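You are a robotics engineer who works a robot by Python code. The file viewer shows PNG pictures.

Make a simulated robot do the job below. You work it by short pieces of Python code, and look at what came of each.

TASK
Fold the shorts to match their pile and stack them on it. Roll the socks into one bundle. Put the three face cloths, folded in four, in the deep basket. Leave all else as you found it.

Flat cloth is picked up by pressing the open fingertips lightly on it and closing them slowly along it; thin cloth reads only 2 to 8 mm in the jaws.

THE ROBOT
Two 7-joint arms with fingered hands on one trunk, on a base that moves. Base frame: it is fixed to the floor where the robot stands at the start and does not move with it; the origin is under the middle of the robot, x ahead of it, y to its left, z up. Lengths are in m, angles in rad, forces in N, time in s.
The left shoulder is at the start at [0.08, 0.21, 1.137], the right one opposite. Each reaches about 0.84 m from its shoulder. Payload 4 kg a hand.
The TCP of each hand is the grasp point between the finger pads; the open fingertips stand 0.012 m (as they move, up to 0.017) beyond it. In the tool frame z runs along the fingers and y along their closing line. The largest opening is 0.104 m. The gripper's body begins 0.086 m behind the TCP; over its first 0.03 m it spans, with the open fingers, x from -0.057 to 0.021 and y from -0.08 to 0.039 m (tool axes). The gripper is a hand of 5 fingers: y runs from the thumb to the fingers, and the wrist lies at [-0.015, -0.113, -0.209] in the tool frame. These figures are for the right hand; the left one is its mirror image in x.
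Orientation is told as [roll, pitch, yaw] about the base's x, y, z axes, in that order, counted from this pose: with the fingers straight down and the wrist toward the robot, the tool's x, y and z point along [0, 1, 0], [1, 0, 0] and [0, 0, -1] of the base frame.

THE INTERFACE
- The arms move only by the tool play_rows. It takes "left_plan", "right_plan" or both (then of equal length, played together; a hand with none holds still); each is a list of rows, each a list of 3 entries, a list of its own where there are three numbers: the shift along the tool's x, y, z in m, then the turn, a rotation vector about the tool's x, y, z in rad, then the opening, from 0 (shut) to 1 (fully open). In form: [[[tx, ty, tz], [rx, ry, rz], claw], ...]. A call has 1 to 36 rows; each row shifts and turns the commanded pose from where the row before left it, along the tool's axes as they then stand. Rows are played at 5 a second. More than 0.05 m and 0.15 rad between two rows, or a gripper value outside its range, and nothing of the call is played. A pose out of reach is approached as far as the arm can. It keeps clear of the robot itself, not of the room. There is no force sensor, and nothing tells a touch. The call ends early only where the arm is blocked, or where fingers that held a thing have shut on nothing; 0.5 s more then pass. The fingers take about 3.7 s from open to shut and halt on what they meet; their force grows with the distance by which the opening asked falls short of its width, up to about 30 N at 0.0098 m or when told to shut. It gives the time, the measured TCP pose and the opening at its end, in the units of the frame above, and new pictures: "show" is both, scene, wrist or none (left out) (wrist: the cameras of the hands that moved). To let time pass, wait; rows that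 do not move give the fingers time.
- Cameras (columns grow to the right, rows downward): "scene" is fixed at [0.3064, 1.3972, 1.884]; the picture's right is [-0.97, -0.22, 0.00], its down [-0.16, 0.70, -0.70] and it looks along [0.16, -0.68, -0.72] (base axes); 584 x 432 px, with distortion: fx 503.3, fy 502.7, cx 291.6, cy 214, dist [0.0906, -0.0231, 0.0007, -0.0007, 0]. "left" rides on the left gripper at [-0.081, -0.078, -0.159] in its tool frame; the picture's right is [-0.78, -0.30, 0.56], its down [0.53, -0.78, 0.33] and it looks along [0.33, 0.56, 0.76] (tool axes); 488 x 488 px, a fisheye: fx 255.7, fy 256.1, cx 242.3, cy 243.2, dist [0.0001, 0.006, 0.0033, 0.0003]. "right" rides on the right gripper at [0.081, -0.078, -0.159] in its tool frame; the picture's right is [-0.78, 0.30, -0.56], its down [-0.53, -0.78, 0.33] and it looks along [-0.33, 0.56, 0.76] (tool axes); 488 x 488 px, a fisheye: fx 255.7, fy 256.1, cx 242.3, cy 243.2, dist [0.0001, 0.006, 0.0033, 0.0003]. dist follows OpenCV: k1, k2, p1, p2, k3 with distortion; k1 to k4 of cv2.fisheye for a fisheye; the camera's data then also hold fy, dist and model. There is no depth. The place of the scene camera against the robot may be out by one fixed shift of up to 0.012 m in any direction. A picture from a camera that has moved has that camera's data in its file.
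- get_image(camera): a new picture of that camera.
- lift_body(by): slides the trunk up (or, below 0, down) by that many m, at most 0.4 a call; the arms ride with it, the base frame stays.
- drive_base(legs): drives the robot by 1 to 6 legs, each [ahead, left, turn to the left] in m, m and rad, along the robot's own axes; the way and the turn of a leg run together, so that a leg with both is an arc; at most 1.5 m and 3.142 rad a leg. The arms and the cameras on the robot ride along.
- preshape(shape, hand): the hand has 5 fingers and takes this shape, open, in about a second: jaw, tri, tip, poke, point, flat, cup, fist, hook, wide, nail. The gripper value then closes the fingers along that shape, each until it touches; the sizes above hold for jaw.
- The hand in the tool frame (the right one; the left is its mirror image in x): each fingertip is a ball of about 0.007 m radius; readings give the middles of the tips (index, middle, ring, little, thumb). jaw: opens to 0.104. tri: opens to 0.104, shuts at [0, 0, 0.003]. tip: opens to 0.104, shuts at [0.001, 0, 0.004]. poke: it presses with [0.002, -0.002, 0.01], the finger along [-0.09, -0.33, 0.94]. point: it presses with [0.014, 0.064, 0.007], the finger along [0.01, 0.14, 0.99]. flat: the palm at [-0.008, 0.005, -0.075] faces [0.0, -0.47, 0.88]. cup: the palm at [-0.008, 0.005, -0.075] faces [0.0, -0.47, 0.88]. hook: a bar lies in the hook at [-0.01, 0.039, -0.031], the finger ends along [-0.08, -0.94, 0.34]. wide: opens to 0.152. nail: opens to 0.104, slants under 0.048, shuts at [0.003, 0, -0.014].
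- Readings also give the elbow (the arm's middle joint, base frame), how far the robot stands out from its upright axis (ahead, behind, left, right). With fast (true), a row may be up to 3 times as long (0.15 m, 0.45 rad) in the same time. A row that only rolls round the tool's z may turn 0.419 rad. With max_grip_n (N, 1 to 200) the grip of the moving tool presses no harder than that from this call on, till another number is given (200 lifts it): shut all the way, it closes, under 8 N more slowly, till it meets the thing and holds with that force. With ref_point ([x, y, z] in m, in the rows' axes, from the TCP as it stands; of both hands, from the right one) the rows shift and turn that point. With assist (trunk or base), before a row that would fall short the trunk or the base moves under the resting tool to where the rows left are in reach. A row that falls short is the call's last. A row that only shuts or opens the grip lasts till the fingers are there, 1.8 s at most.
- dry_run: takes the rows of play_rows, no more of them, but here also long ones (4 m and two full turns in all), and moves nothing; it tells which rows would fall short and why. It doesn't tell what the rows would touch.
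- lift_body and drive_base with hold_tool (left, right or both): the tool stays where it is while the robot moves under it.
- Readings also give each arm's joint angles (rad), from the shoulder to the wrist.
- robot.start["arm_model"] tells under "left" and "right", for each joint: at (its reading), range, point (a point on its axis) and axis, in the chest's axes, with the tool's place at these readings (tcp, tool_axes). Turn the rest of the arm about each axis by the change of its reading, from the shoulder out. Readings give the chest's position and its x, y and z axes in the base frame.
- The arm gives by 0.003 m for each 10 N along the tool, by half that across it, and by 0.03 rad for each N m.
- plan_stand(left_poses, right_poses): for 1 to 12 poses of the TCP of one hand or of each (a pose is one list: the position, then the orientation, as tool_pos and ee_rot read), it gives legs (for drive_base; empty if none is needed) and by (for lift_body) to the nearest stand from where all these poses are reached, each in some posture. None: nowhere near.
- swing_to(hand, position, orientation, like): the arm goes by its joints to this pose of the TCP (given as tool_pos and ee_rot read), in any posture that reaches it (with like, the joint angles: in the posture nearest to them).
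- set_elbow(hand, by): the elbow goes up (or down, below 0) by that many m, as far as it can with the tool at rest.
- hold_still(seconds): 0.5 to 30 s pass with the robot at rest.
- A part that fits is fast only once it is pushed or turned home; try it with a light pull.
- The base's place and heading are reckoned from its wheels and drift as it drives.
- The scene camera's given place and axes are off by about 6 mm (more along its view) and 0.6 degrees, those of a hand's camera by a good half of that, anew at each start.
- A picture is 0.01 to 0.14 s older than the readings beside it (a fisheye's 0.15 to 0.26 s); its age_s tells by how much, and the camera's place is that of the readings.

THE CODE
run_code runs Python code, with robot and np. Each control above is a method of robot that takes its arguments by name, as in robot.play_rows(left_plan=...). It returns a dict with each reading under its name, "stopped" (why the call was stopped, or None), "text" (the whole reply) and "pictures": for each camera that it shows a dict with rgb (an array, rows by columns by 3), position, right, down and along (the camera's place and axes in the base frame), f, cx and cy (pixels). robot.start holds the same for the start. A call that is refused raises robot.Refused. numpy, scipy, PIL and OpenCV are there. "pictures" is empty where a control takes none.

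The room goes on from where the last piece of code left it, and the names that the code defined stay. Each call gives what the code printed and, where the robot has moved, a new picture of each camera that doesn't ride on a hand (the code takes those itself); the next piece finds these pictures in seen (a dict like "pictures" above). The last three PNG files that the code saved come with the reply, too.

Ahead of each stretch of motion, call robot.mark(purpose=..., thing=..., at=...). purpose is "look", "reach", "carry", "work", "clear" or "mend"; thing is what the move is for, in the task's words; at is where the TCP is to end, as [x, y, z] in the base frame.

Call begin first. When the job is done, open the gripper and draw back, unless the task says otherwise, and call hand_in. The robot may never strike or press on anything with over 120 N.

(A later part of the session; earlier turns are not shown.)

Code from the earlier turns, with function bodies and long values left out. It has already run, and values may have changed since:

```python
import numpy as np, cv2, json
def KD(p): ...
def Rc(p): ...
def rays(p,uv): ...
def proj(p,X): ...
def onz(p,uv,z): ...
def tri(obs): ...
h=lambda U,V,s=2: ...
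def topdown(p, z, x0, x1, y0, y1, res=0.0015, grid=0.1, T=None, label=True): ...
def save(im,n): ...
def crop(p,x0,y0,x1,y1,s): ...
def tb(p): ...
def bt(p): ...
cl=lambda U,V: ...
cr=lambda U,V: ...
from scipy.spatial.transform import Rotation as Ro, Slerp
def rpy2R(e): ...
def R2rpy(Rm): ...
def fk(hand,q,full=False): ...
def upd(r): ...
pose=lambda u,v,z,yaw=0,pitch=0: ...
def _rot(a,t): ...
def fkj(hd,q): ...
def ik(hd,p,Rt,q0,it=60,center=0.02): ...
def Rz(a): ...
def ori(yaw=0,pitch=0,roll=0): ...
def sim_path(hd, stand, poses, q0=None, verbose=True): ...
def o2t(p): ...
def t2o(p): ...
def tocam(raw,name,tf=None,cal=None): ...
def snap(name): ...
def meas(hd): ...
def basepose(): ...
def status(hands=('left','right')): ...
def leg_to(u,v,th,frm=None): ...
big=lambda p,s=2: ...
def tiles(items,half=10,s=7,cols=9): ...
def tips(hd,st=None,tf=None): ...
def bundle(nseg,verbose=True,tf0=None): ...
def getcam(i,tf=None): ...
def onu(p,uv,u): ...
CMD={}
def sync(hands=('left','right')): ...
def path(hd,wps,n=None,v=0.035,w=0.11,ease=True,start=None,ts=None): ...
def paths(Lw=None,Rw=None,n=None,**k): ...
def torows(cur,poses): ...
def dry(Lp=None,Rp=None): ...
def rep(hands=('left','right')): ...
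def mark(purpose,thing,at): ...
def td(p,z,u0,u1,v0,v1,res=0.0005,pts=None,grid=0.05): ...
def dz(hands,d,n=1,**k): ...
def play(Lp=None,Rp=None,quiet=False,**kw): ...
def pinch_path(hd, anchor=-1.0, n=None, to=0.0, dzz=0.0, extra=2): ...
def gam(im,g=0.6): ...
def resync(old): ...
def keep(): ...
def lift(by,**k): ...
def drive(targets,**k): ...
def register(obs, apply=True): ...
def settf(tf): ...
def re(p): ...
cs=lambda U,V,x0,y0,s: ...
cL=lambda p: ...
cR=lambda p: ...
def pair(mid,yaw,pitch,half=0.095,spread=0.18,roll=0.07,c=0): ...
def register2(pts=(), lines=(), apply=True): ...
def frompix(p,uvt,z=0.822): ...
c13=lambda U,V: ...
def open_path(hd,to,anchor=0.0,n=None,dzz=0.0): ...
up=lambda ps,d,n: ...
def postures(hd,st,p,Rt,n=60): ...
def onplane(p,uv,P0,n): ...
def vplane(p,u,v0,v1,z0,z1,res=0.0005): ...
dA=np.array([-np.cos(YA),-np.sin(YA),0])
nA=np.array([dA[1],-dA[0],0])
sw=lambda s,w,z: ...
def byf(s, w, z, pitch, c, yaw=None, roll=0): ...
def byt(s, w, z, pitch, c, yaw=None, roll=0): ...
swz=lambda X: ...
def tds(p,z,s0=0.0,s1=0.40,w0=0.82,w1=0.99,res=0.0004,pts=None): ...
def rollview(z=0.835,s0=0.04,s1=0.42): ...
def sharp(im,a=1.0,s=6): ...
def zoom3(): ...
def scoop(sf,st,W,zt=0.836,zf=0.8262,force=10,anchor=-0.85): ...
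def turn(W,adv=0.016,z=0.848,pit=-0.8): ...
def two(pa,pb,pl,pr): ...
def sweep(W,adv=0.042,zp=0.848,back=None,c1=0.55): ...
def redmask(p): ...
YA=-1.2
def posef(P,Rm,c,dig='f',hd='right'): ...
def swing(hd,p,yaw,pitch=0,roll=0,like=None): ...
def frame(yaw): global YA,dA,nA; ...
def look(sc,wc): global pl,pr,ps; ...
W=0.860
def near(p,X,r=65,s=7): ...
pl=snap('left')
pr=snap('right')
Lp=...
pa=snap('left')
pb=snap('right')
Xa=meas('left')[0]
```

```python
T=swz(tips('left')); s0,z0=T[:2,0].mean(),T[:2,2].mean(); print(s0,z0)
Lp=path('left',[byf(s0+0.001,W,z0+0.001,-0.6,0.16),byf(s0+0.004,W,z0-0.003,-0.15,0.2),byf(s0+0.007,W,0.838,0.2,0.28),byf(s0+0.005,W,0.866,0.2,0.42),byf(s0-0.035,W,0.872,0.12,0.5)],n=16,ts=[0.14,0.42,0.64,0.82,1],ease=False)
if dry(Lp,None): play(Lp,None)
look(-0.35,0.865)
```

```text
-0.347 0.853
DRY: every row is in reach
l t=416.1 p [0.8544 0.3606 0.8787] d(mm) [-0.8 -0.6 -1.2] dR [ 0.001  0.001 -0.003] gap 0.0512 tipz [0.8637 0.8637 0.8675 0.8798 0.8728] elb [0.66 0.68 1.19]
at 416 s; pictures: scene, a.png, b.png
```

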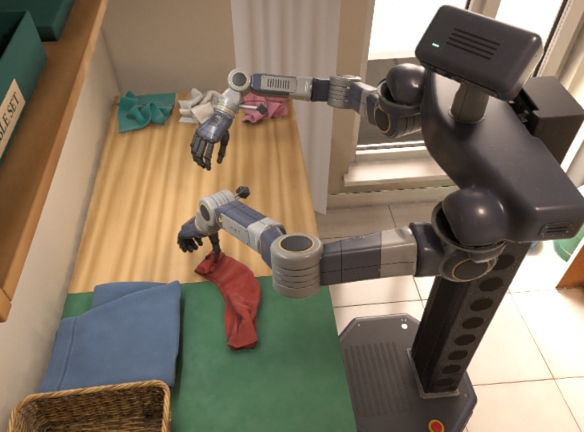

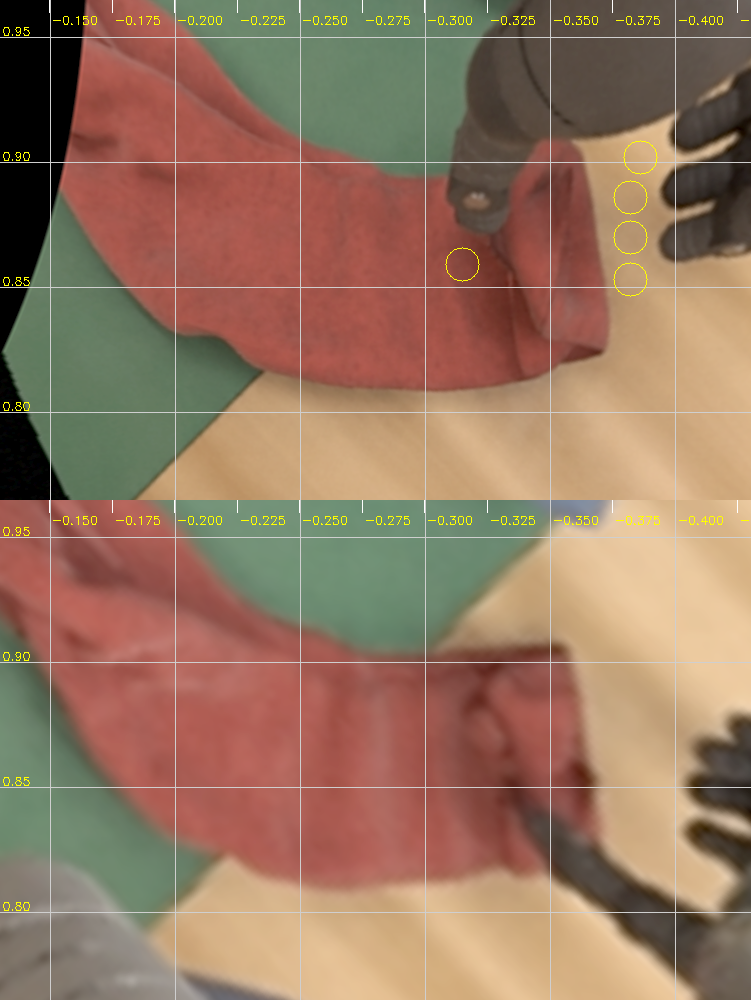

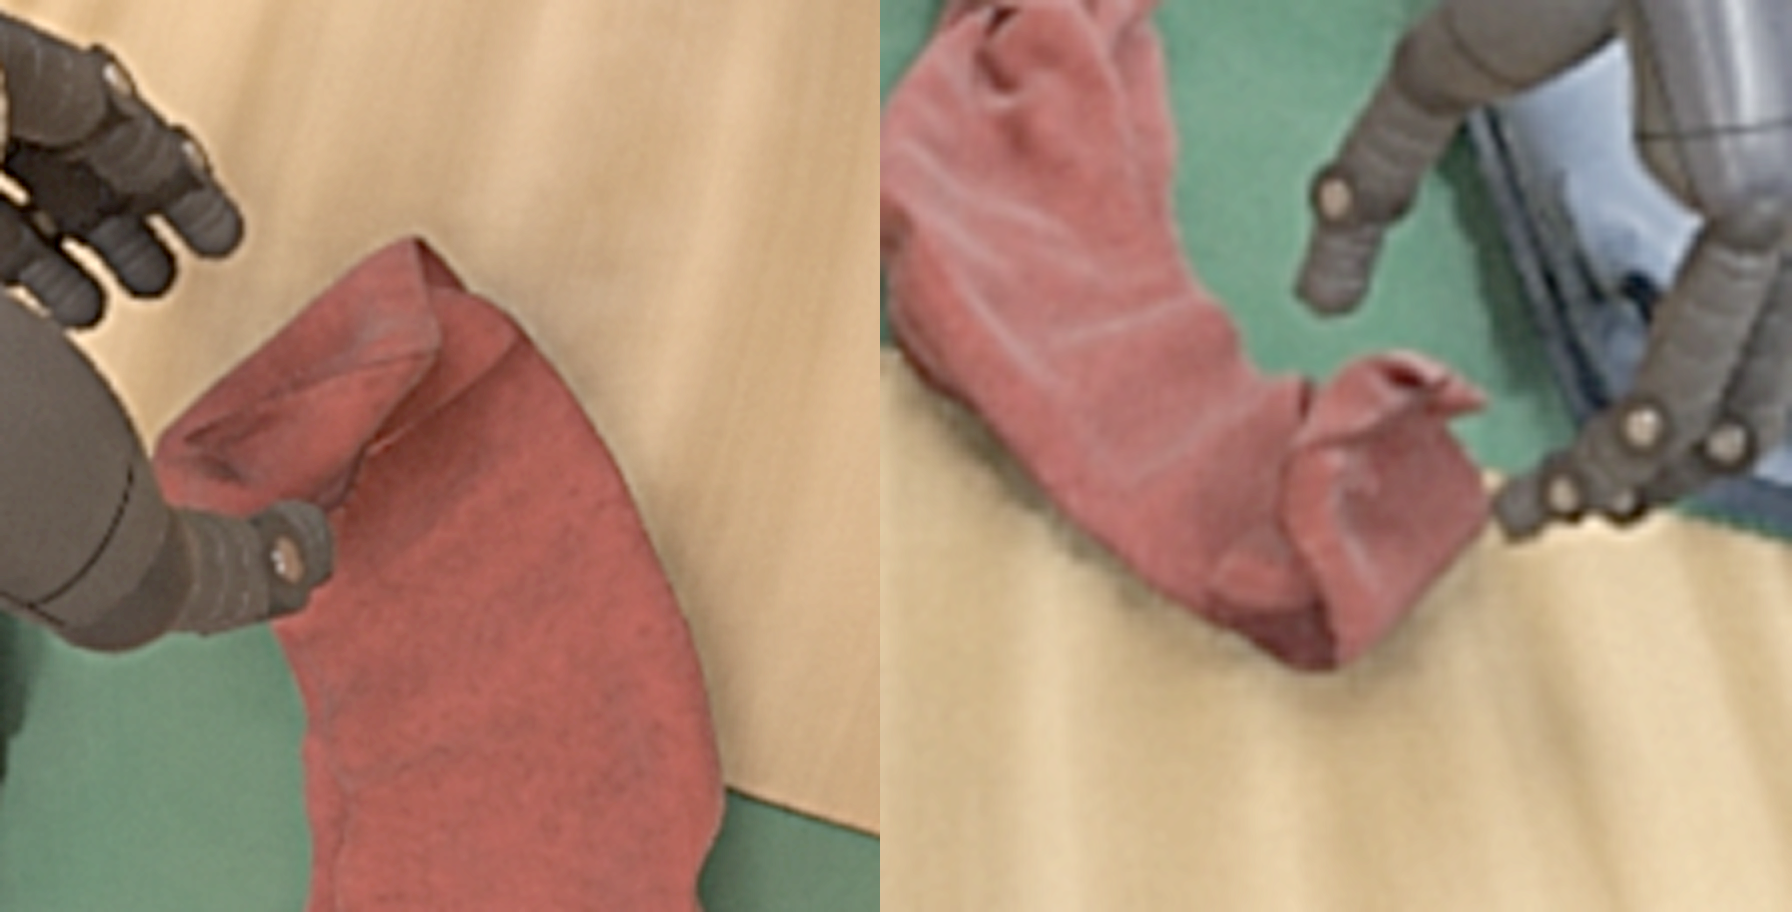

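```python
frame(-0.85); print(swz([[0.852,0.328,0]]), swz(np.array([np.array([-0.707,0.707,0])*s+np.array([0.707,0.707,0])*w for s,w in[(-0.372,0.83),(-0.362,0.905),(-0.33,0.865),(-0.368,0.865)]])))
Q=swz(np.array([np.array([-0.707,0.707,0])*s+np.array([0.707,0.707,0])*w for s,w in[(-0.368,0.865),(-0.33,0.865)]])); sr,sf_,wc=Q[0,0],Q[1,0],Q[:,1].mean()
W=wc-0.008
def scoop(sf,st,W,zt=0.8295,zf=0.8255,force=10,anchor=-0.7,to=0.0):
    dist=np.hypot(st-sf,zt-zf); pit=np.arctan2(zt-zf,st-sf); c=(dist-0.015)/0.104
    Lp=path('left',[byf(sf-0.002,W,0.852,pit+0.06,c),byf(sf,W,zf,pit,c)],n=6); play(Lp,None,quiet=True); rep(['left']); print(swz(tips('left'))[[0,1,4]])
    Lp=pinch_path('left',anchor,n=int((c-to)*22)+1,to=to,dzz=-0.6*(zt-zf)/2); play(Lp,None,max_grip_n=force); print(swz(tips('left'))[[0,1,4]])
def both(name='a.png'):
    global pa,pb
    pa=snap('left'); pb=snap('right'); X=meas('left')[0]; save(np.hstack([near(pa,X,105,4),near(pb,X,60,7)]),name)
scoop(sr-0.018,sf_+0.014,W); both()
```

```text
[[-0.316  0.857  0.   ]] [[-0.318  0.852  0.   ]
 [-0.303  0.926  0.   ]
 [-0.273  0.884  0.   ]
 [-0.311  0.887  0.   ]]
l t=417.6 p [0.8521 0.3571 0.8342] d(mm) [-1.6 -0.6  2.7] dR [0.001 0.001 0.   ] gap 0.0551 tipz [0.8208 0.821  0.8262 0.8371 0.8261] elb [0.65 0.69 1.16]
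[[-0.328  0.87   0.828]
 [-0.327  0.887  0.828]
 [-0.258  0.876  0.833]]
l t=421.0 p [0.8418 0.3698 0.833 ] d(mm) [-0.5 -1.   2.7] dR [-0.001 -0.001  0.   ] gap 0.0162 tipz [0.8226 0.8227 0.8243 0.8373 0.8253] elb [0.65 0.7  1.17]
[[-0.291  0.87   0.83 ]
 [-0.292  0.888  0.83 ]
 [-0.269  0.876  0.832]]
at 421 s; pictures: scene, a.png
```

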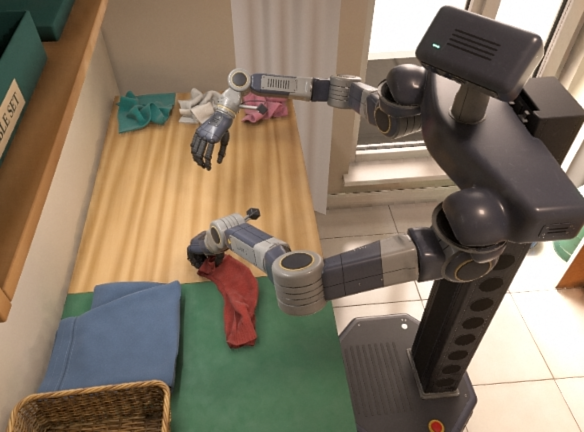

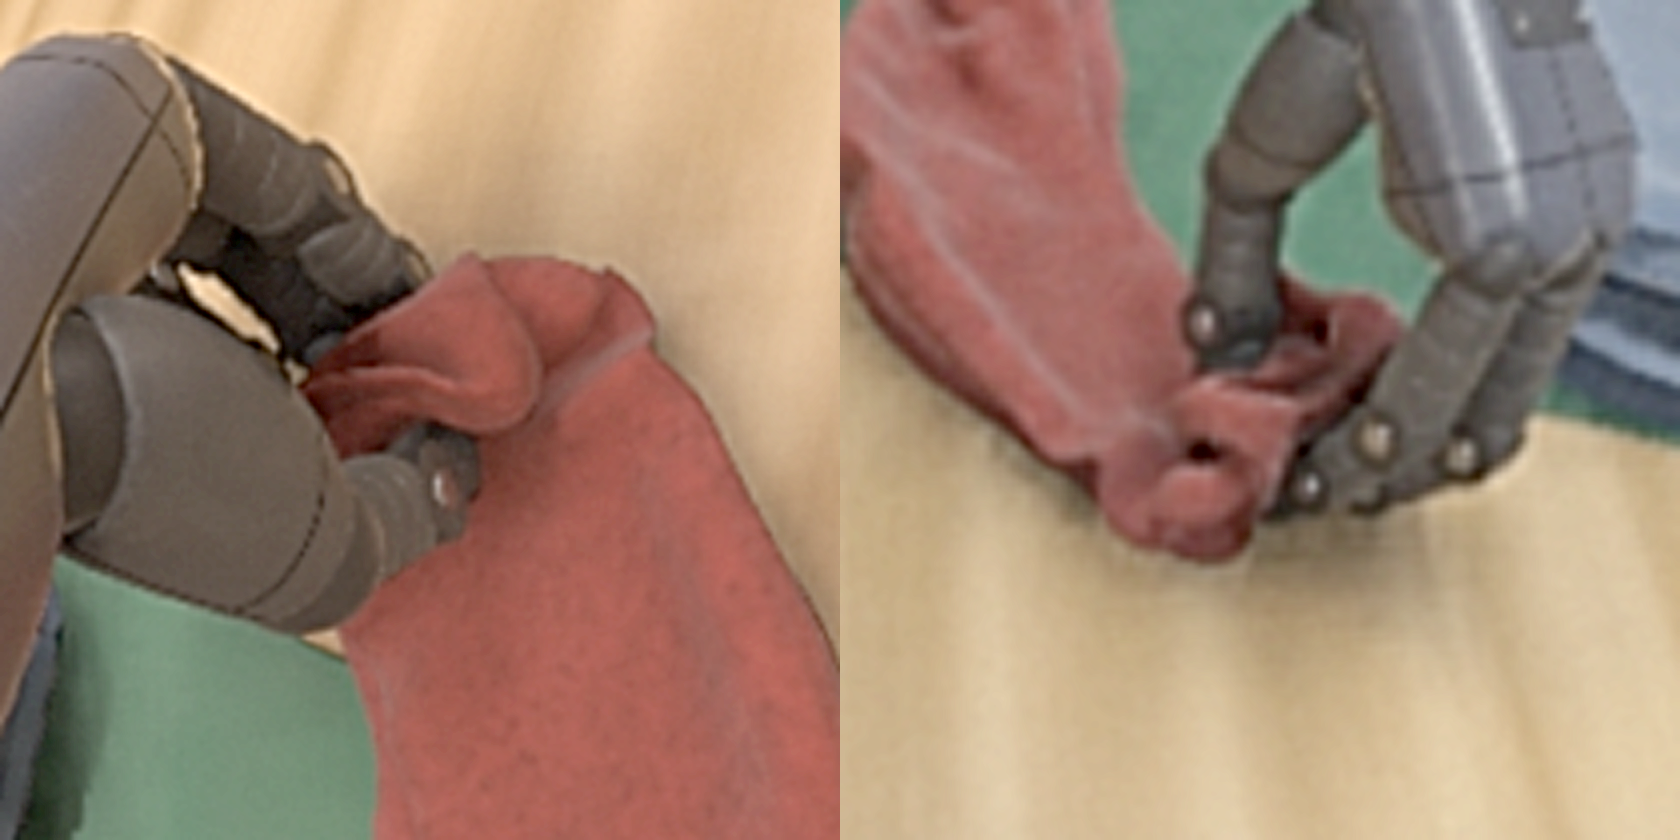

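```python
def turn(W,adv=0.022,zm=0.862,z=0.848,pit=-0.85,yaw=None):
    s0=CMD['left'][0]@dA; y1=YA if yaw is None else yaw; p0=Ro.from_matrix(CMD['left'][1]@ori().T).as_euler('xyz')[1]
    Lp=path('left',[(sw(s0-0.004,W,zm-0.004),ori(YA,p0+0.35*(pit-p0),0),0),(sw(s0+0.45*adv,W,zm),ori((YA+y1)/2,p0+0.85*(pit-p0),0),0),(sw(s0+adv,W,z),ori(y1,pit,0),0)],n=int(9+5*max(0,p0)+2),ts=[0.36,0.74,1])
    if dry(Lp,None): play(Lp,None)
    print(swz(tips('left'))[[0,1,4]])
turn(W); both()
```

```text
DRY: every row is in reach
l t=423.7 p [0.8263 0.3875 0.8475] d(mm) [-1.4  0.2 -0.5] dR [ 0.003 -0.     0.   ] gap 0.0092 tipz [0.8471 0.847  0.8448 0.8547 0.8333] elb [0.48 0.79 0.94]
[[-0.265  0.87   0.854]
 [-0.265  0.888  0.854]
 [-0.251  0.876  0.84 ]]
at 424 s; pictures: scene, a.png
```

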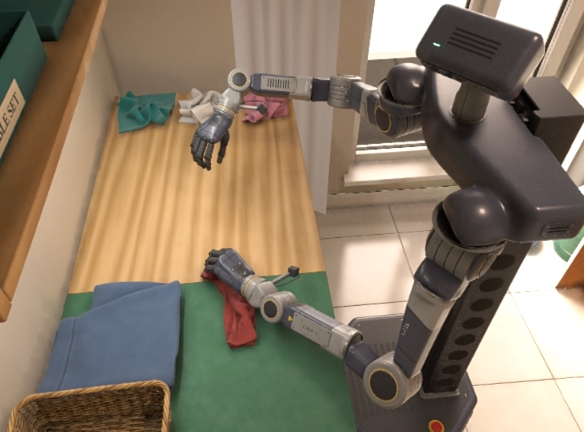

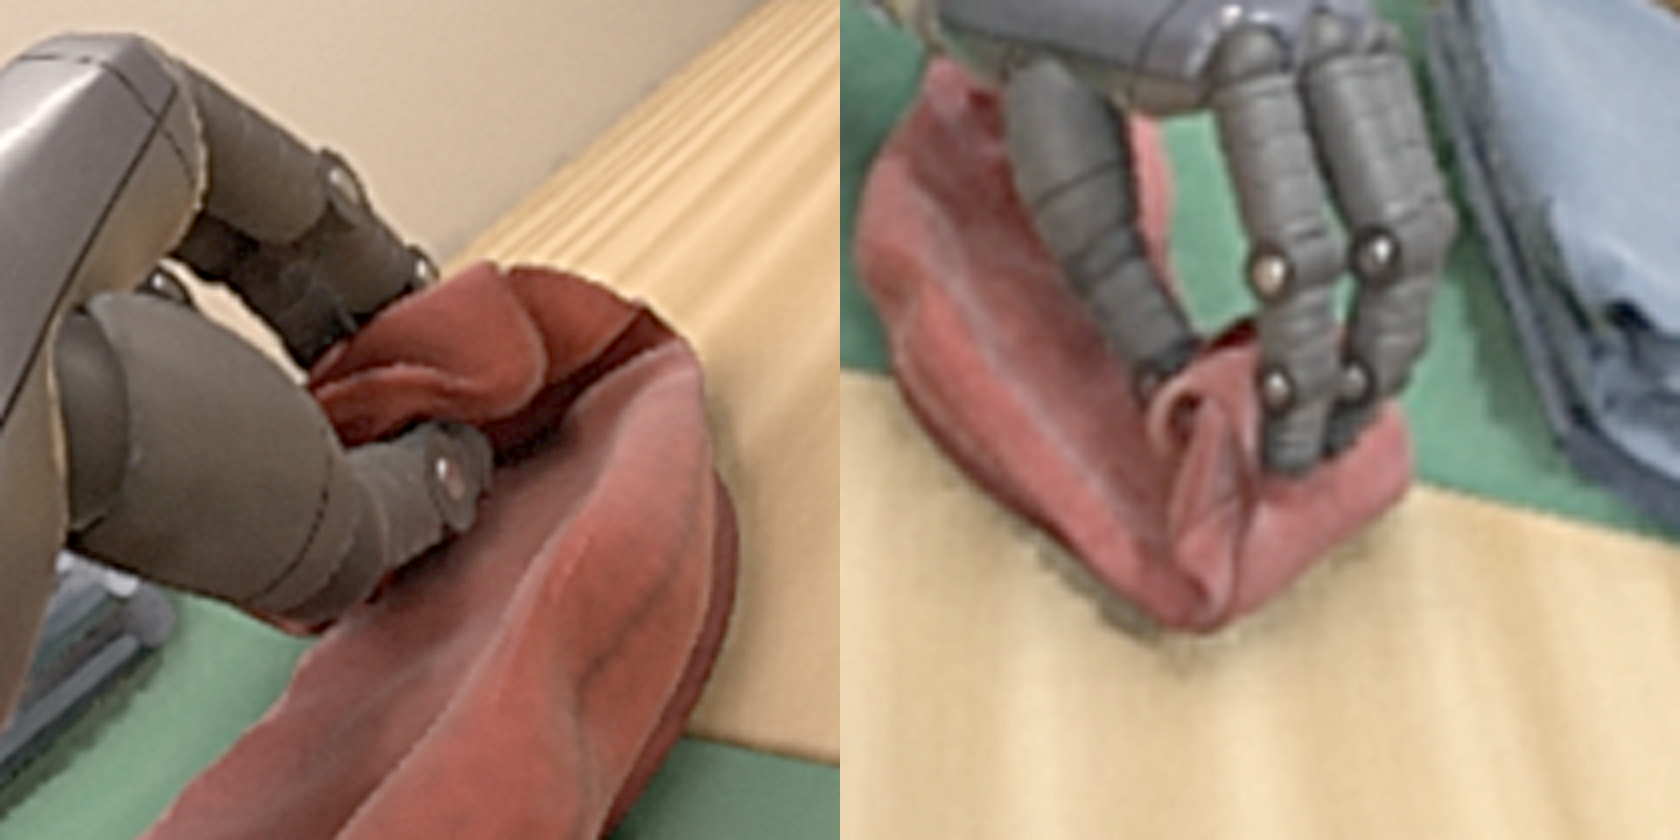

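```python
def tipover(W,adv=0.034,zp=0.845,rise=0.008,back=0.0,c1=0.55,cmid=0.45):
    T=swz(tips('left')); s0,z0=T[:2,0].mean(),T[:2,2].mean(); zt=T[4,2]+0.008
    def wp(s,z,c,zth): return byf(s,W,z,float(np.arcsin(np.clip((zth-z)/(0.015+0.104*c),-0.9,0.9))),c)
    wps=[wp(s0-0.002,z0+0.003,0.22,zt-0.006),wp(s0+0.001,z0+rise*0.7,cmid-0.08,zt),wp(s0+0.55*adv,z0+rise,cmid+0.05,zt+0.006),wp(s0+adv,zp+0.003,cmid+0.1,zt+0.012),wp(s0+adv+0.002,zp,cmid+0.1,zt+0.012),wp(s0+adv-0.008,zp+0.035,c1,zp+0.045),wp(s0-0.022+back,zp+0.036,c1,zp+0.045)]
    Lp=path('left',wps,n=22,ts=[0.13,0.33,0.5,0.65,0.71,0.86,1],ease=False)
    if dry(Lp,None): play(Lp,None)
tipover(W); look(-0.255,0.885)
```

```text
DRY: every row is in reach
Traceback (most recent call last):
  File "code139", line 7, in <module>
    tipover(W); look(-0.255,0.885)
    ~~~~~~~^^^
  File "code139", line 6, in tipover
    if dry(Lp,None): play(Lp,None)
                     ~~~~^^^^^^^^^
  File "code18", line 8, in play
    assert len(ps)==n and mx<=(0.15 if kw.get('fast') else 0.05) and mr<=(0.45 if kw.get('fast') else 0.15),(hd,len(ps),n,mx,mr)
           ^^^^^^^^^^^^^^^^^^^^^^^^^^^^^^^^^^^^^^^^^^^^^^^^^^^^^^^^^^^^^^^^^^^^^^^^^^^^^^^^^^^^^^^^^^^^^^^^
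AssertionError: ('left', 22, 22, np.float64(0.020702949098947727), np.float64(0.1548451666340871))
at 424 s; pictures: scene
```

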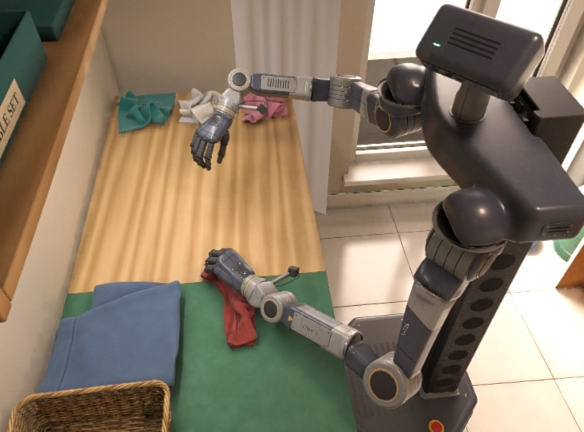

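```python
def tipover(W,adv=0.034,zp=0.845,rise=0.008,back=0.0,c1=0.55,cmid=0.45):
    T=swz(tips('left')); s0,z0=T[:2,0].mean(),T[:2,2].mean(); zt=T[4,2]+0.008
    def wp(s,z,c,zth): return byf(s,W,z,float(np.arcsin(np.clip((zth-z)/(0.015+0.104*c),-0.9,0.9))),c)
    wps=[wp(s0-0.002,z0+0.003,0.22,zt-0.006),wp(s0+0.001,z0+rise*0.7,cmid-0.08,zt),wp(s0+0.55*adv,z0+rise,cmid+0.05,zt+0.006),wp(s0+adv,zp+0.003,cmid+0.1,zt+0.012),wp(s0+adv+0.002,zp,cmid+0.1,zt+0.012),wp(s0+adv-0.008,zp+0.035,c1,zp+0.045),wp(s0-0.022+back,zp+0.036,c1,zp+0.045)]
    Lp=path('left',wps,n=24,ts=[0.17,0.36,0.52,0.67,0.72,0.86,1],ease=False)
    if dry(Lp,None): play(Lp,None)
tipover(W); look(-0.255,0.885)
```

```text
DRY: every row is in reach
l t=428.9 p [0.8243 0.3895 0.889 ] d(mm) [-1.3 -0.2 -0.4] dR [0.003 0.003 0.001] gap 0.0568 tipz [0.873  0.8731 0.8762 0.8901 0.8835] elb [0.65 0.71 1.23]
at 429 s; pictures: scene, a.png, b.png
```

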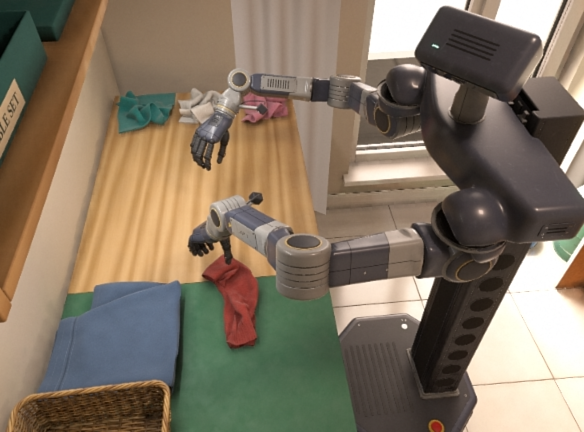

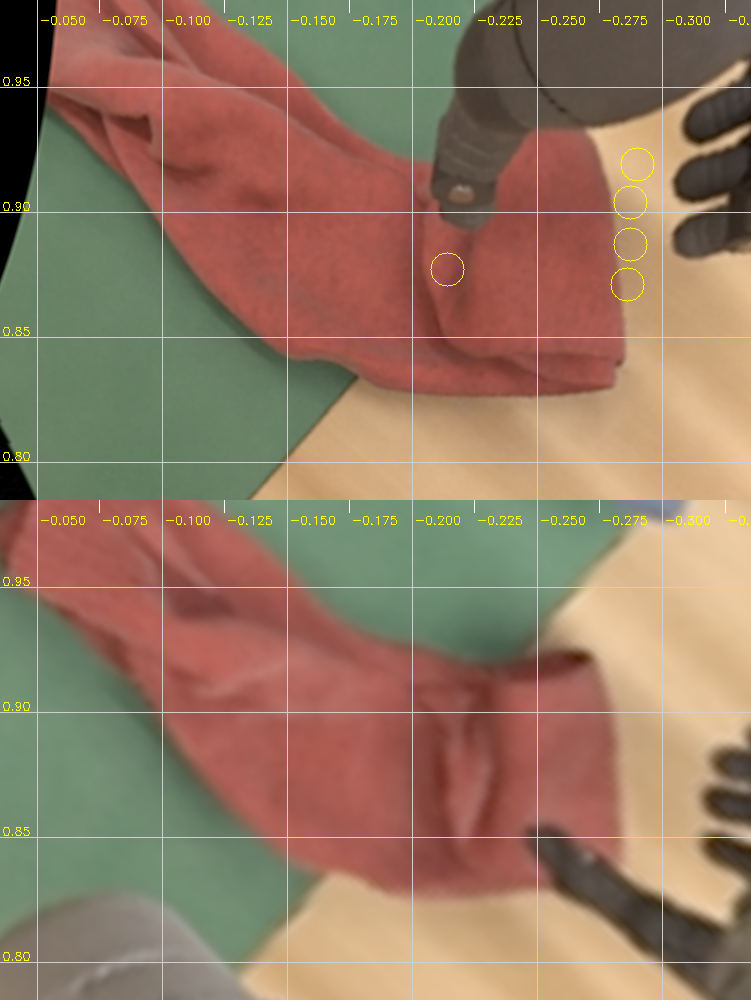

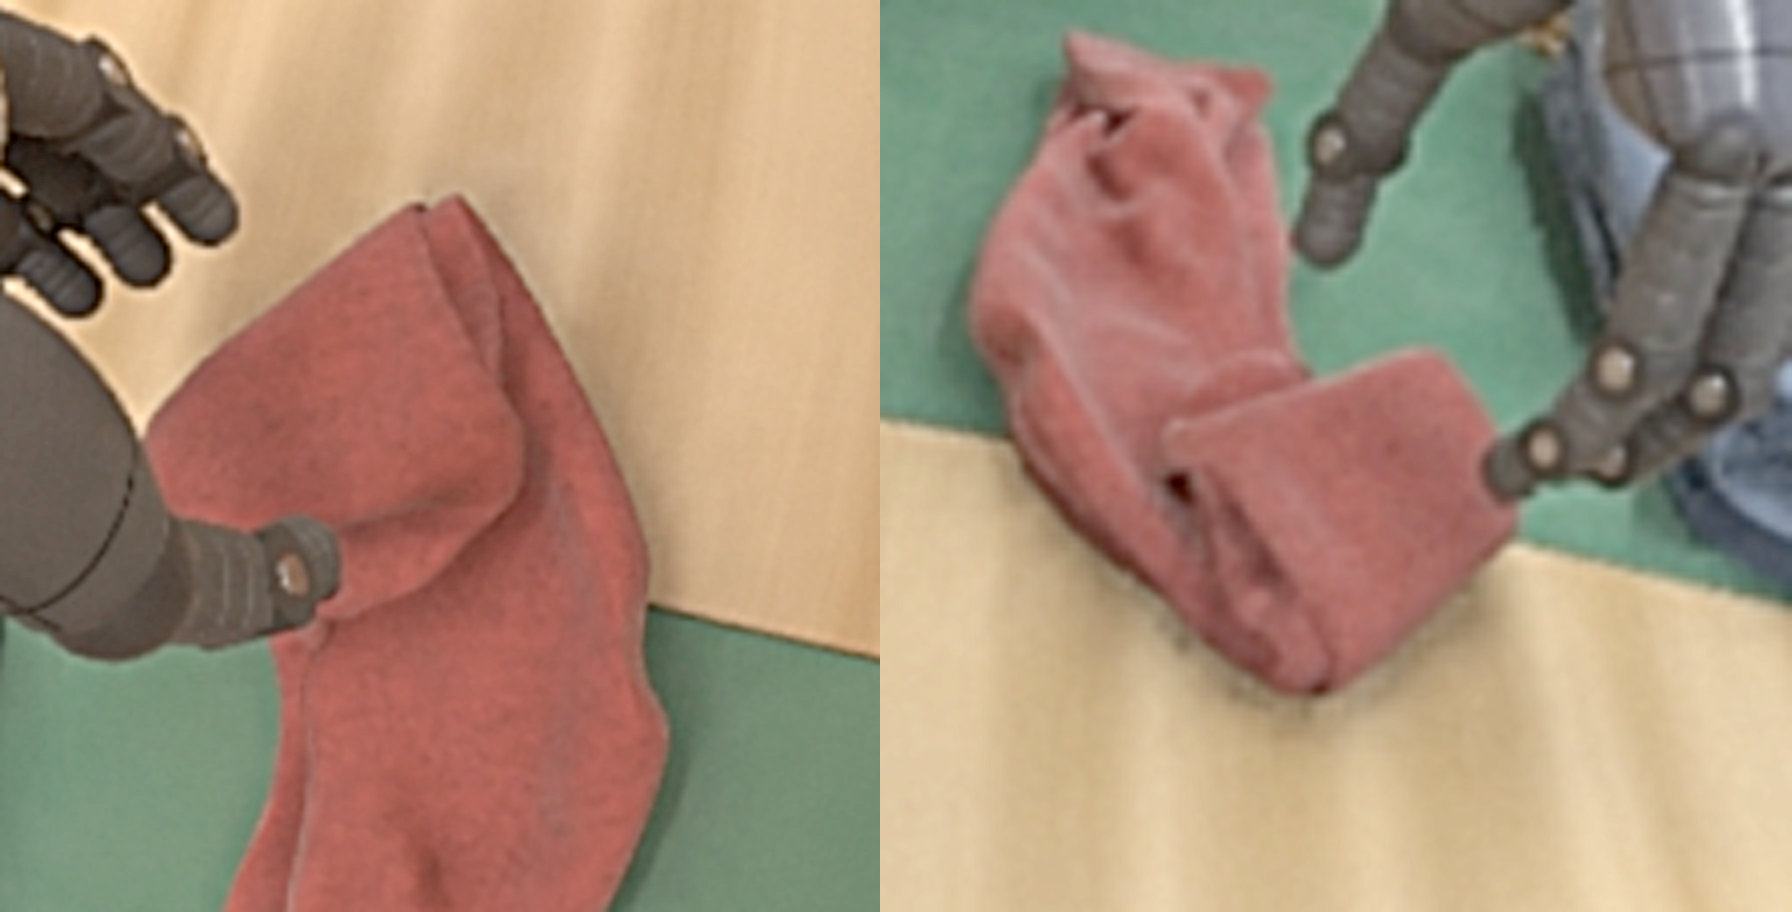

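```python
Pr=sw(-0.279,0.885,0); Pt=sw(-0.238,0.880,0)
frame(-0.97); sr=Pr@dA; st=Pt@dA; W=Pt@nA-0.006; print(sr,st,W)
scoop(sr-0.017,st+0.004,W,zt=0.8325,anchor=-0.85); both()
```

```text
-0.1710483059525351 -0.13094171291897116 0.8961631048861651
l t=430.5 p [0.828  0.3751 0.8361] d(mm) [-0.8 -0.8  3.2] dR [0.004 0.    0.003] gap 0.0465 tipz [0.8212 0.8213 0.8252 0.8373 0.8294] elb [0.65 0.7  1.18]
[[-0.188  0.89   0.828]
 [-0.187  0.907  0.828]
 [-0.128  0.895  0.836]]
l t=433.4 p [0.8182 0.3887 0.8369] d(mm) [-0.7 -1.6  6.1] dR [0.001 0.001 0.003] gap 0.0063 tipz [0.8254 0.8257 0.8292 0.8421 0.829 ] elb [0.65 0.71 1.19]
[[-0.148  0.888  0.832]
 [-0.149  0.906  0.833]
 [-0.128  0.896  0.836]]
at 433 s; pictures: scene, a.png
```

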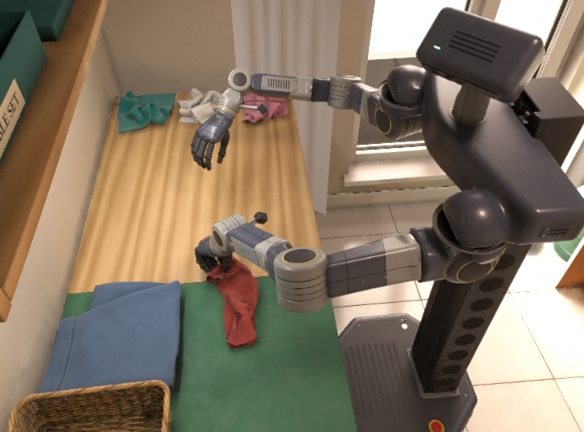

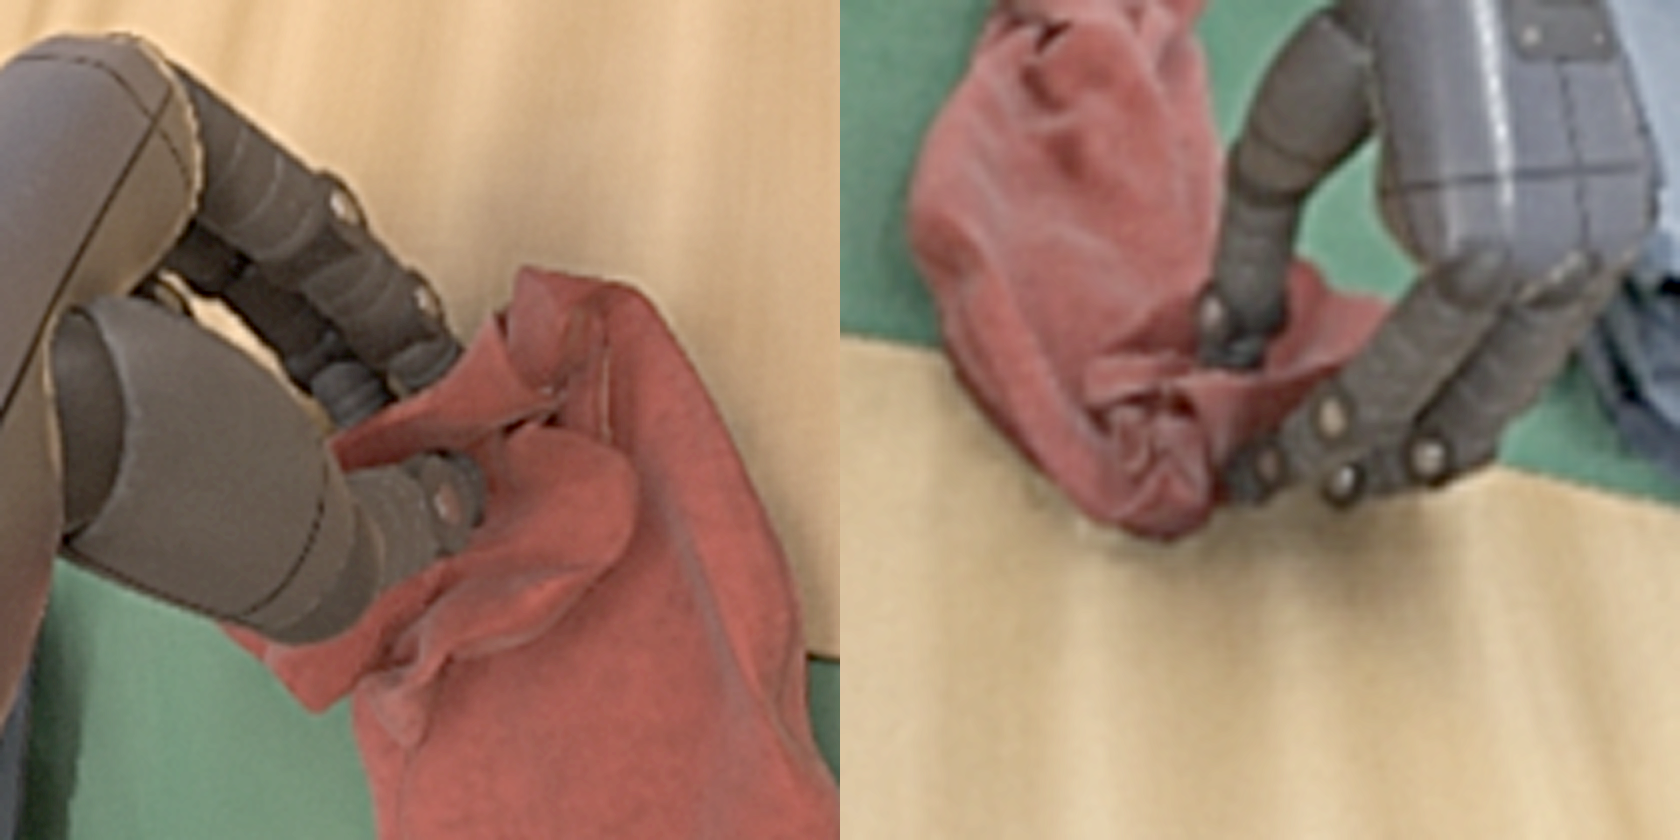

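```python
mark('mend','socks',sw(-0.16,W,0.834))
T=swz(tips('left')); st=T[4,0]
Lp=path('left',[byt(st,W,0.8335,0.12,0.2),byt(st,W,0.8345,0.14,0.5)],n=10,ease=False); play(Lp,None); print(swz(tips('left'))[[0,1,4]]); both()
```

```text
l t=435.9 p [0.83   0.373  0.8359] d(mm) [-0.9  0.1  3.2] dR [-0.003  0.001  0.001] gap 0.0538 tipz [0.8212 0.8195 0.8242 0.8362 0.8317] elb [0.65 0.69 1.18]
[[-0.192  0.889  0.828]
 [-0.193  0.906  0.827]
 [-0.123  0.895  0.839]]
at 436 s; pictures: scene, a.png
```

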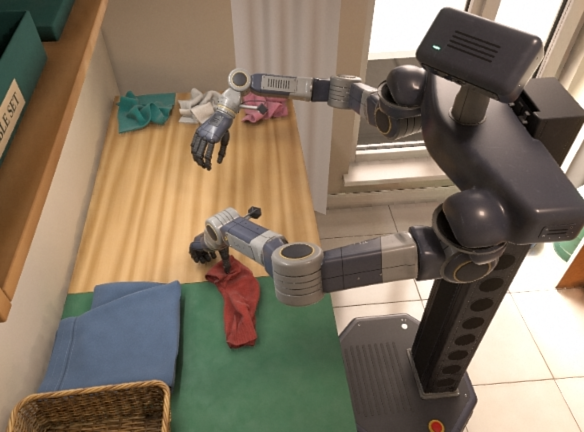

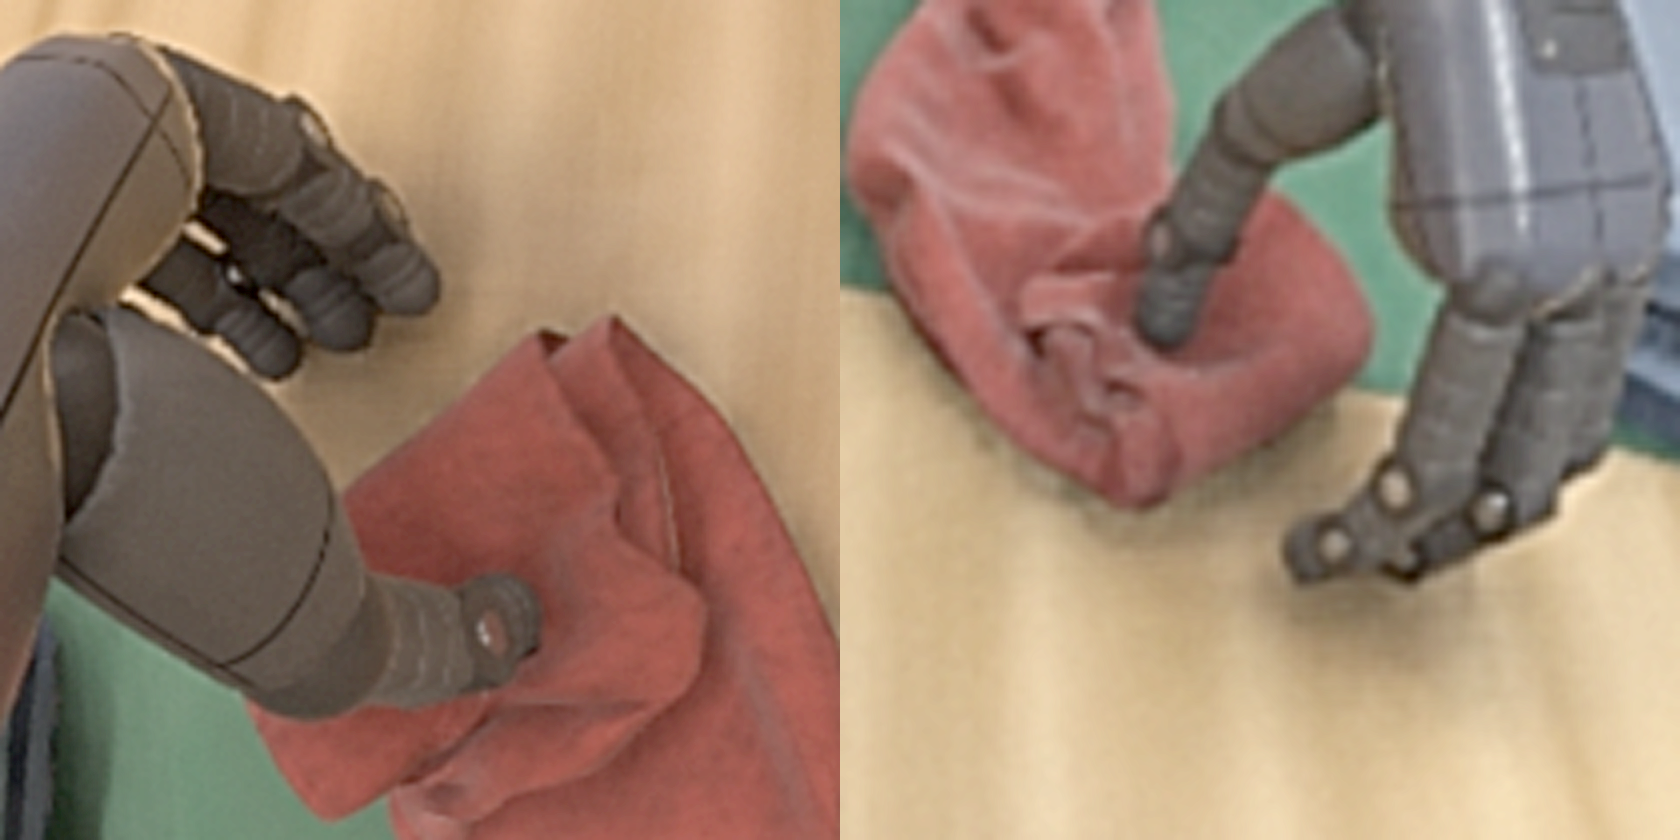

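```python
def bytips(sf,zf,st,zt,W,yaw=None):
    dist=np.hypot(st-sf,zt-zf); pit=np.arctan2(zt-zf,st-sf); return byf(sf,W,zf,pit,(dist-0.015)/0.104,yaw=yaw)
def scoop2(sf,st,W,zt=0.8365,zf=0.8245,force=10,end=0.028,drag=0.004):
    n=int((st-sf-end)/0.104*22)+2; Lp=[]
    for i in range(1,n+1):
        a=i/n; s_t=st-drag*a; s_f=sf+(st-drag-end-sf)*a; Lp.append(bytips(s_f,zf,s_t,zt-0.002*a,W))
    p,Rm,c=Lp[-1]; Lp+=[(p,Rm,c*0.5),(p,Rm,0.0),(p,Rm,0.0),(p,Rm,0.0)]
    play(Lp,None,max_grip_n=force); print(swz(tips('left'))[[0,1,4]])
Lp=path('left',[bytips(-0.19,0.8245,-0.121,0.8365,W)],n=1,ease=False); play(Lp,None,quiet=True)
scoop2(-0.19,-0.121,W); both()
```

```text
l t=440.1 p [0.8178 0.3893 0.8348] d(mm) [-1.1 -1.1  1.7] dR [-0.005 -0.003  0.001] gap 0.0182 tipz [0.8209 0.8207 0.8243 0.8346 0.8313] elb [0.66 0.67 1.18]
[[-0.153  0.889  0.828]
 [-0.154  0.906  0.828]
 [-0.133  0.894  0.838]]
at 440 s; pictures: scene, a.png
```

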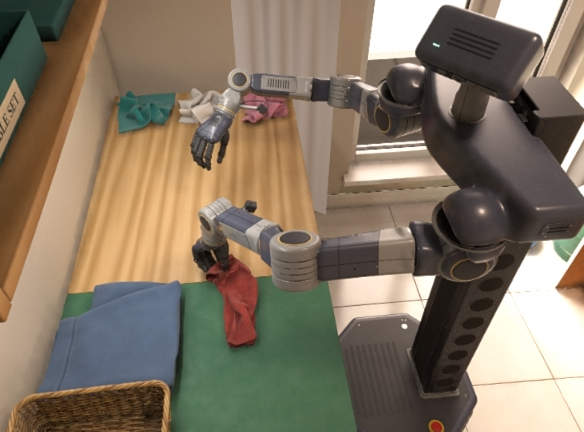

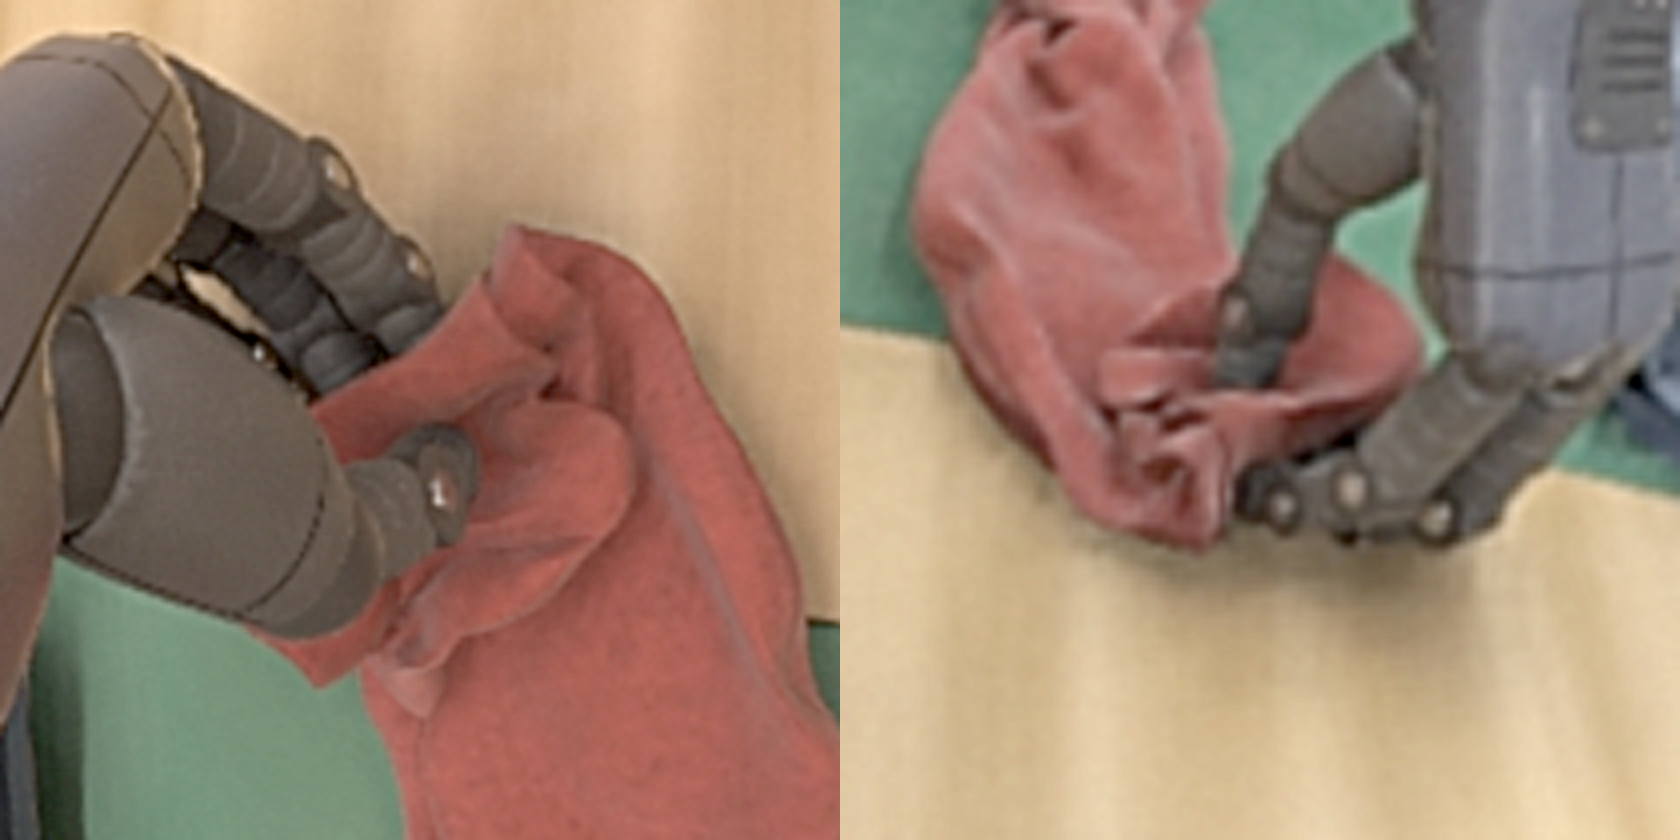

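```python
status()
print(W,YA)
both()
```

```text
<lambda> (s, w, z)
<lambda> (X)
t 440.1 stopped None base [0.276  0.4594 0.0032 1.1873]
  left [0.8178 0.3893 0.8348] rpy [-0.     0.337 -0.969] gap 0.0182 elbow [0.66 0.67 1.18] q [-0.07  1.53 -2.01  0.9   1.83 -0.89 -0.04]
  right [0.83   0.0996 0.9501] rpy [ 0.002 -0.297  0.9  ] gap 0.0399 elbow [ 0.44 -0.02  1.08] q [ 1.22  1.23 -1.31  1.16  1.99 -1.2  -1.15]
0.8961631048861651 -0.97
at 440 s; pictures: a.png
```

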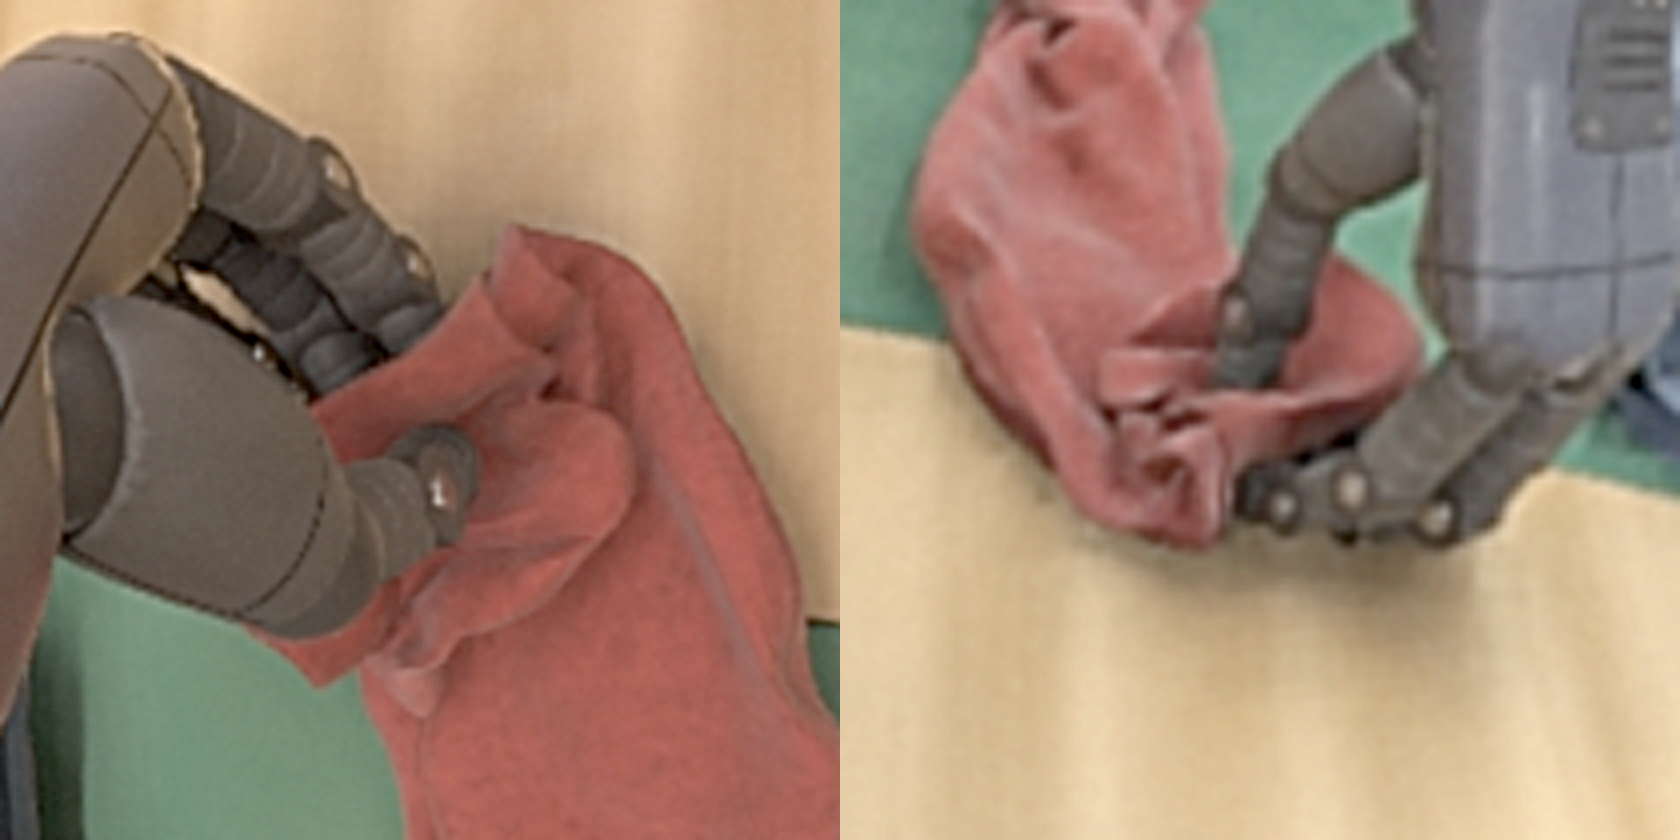

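```python
ps=snap('scene'); pl=snap('left'); pr=snap('right')
save(big(ps,2) if False else __import__('PIL.Image').Image.fromarray(ps['rgb']).resize((1168,864),3),'a.png') if False else None
from PIL import Image
Image.fromarray(ps['rgb']).resize((1460,1080),Image.LANCZOS).save('a.png')
Image.fromarray(np.hstack([pl['rgb'],pr['rgb']])).resize((1952,976),Image.LANCZOS).save('b.png')
```

```text
at 440 s; pictures: a.png, b.png
```

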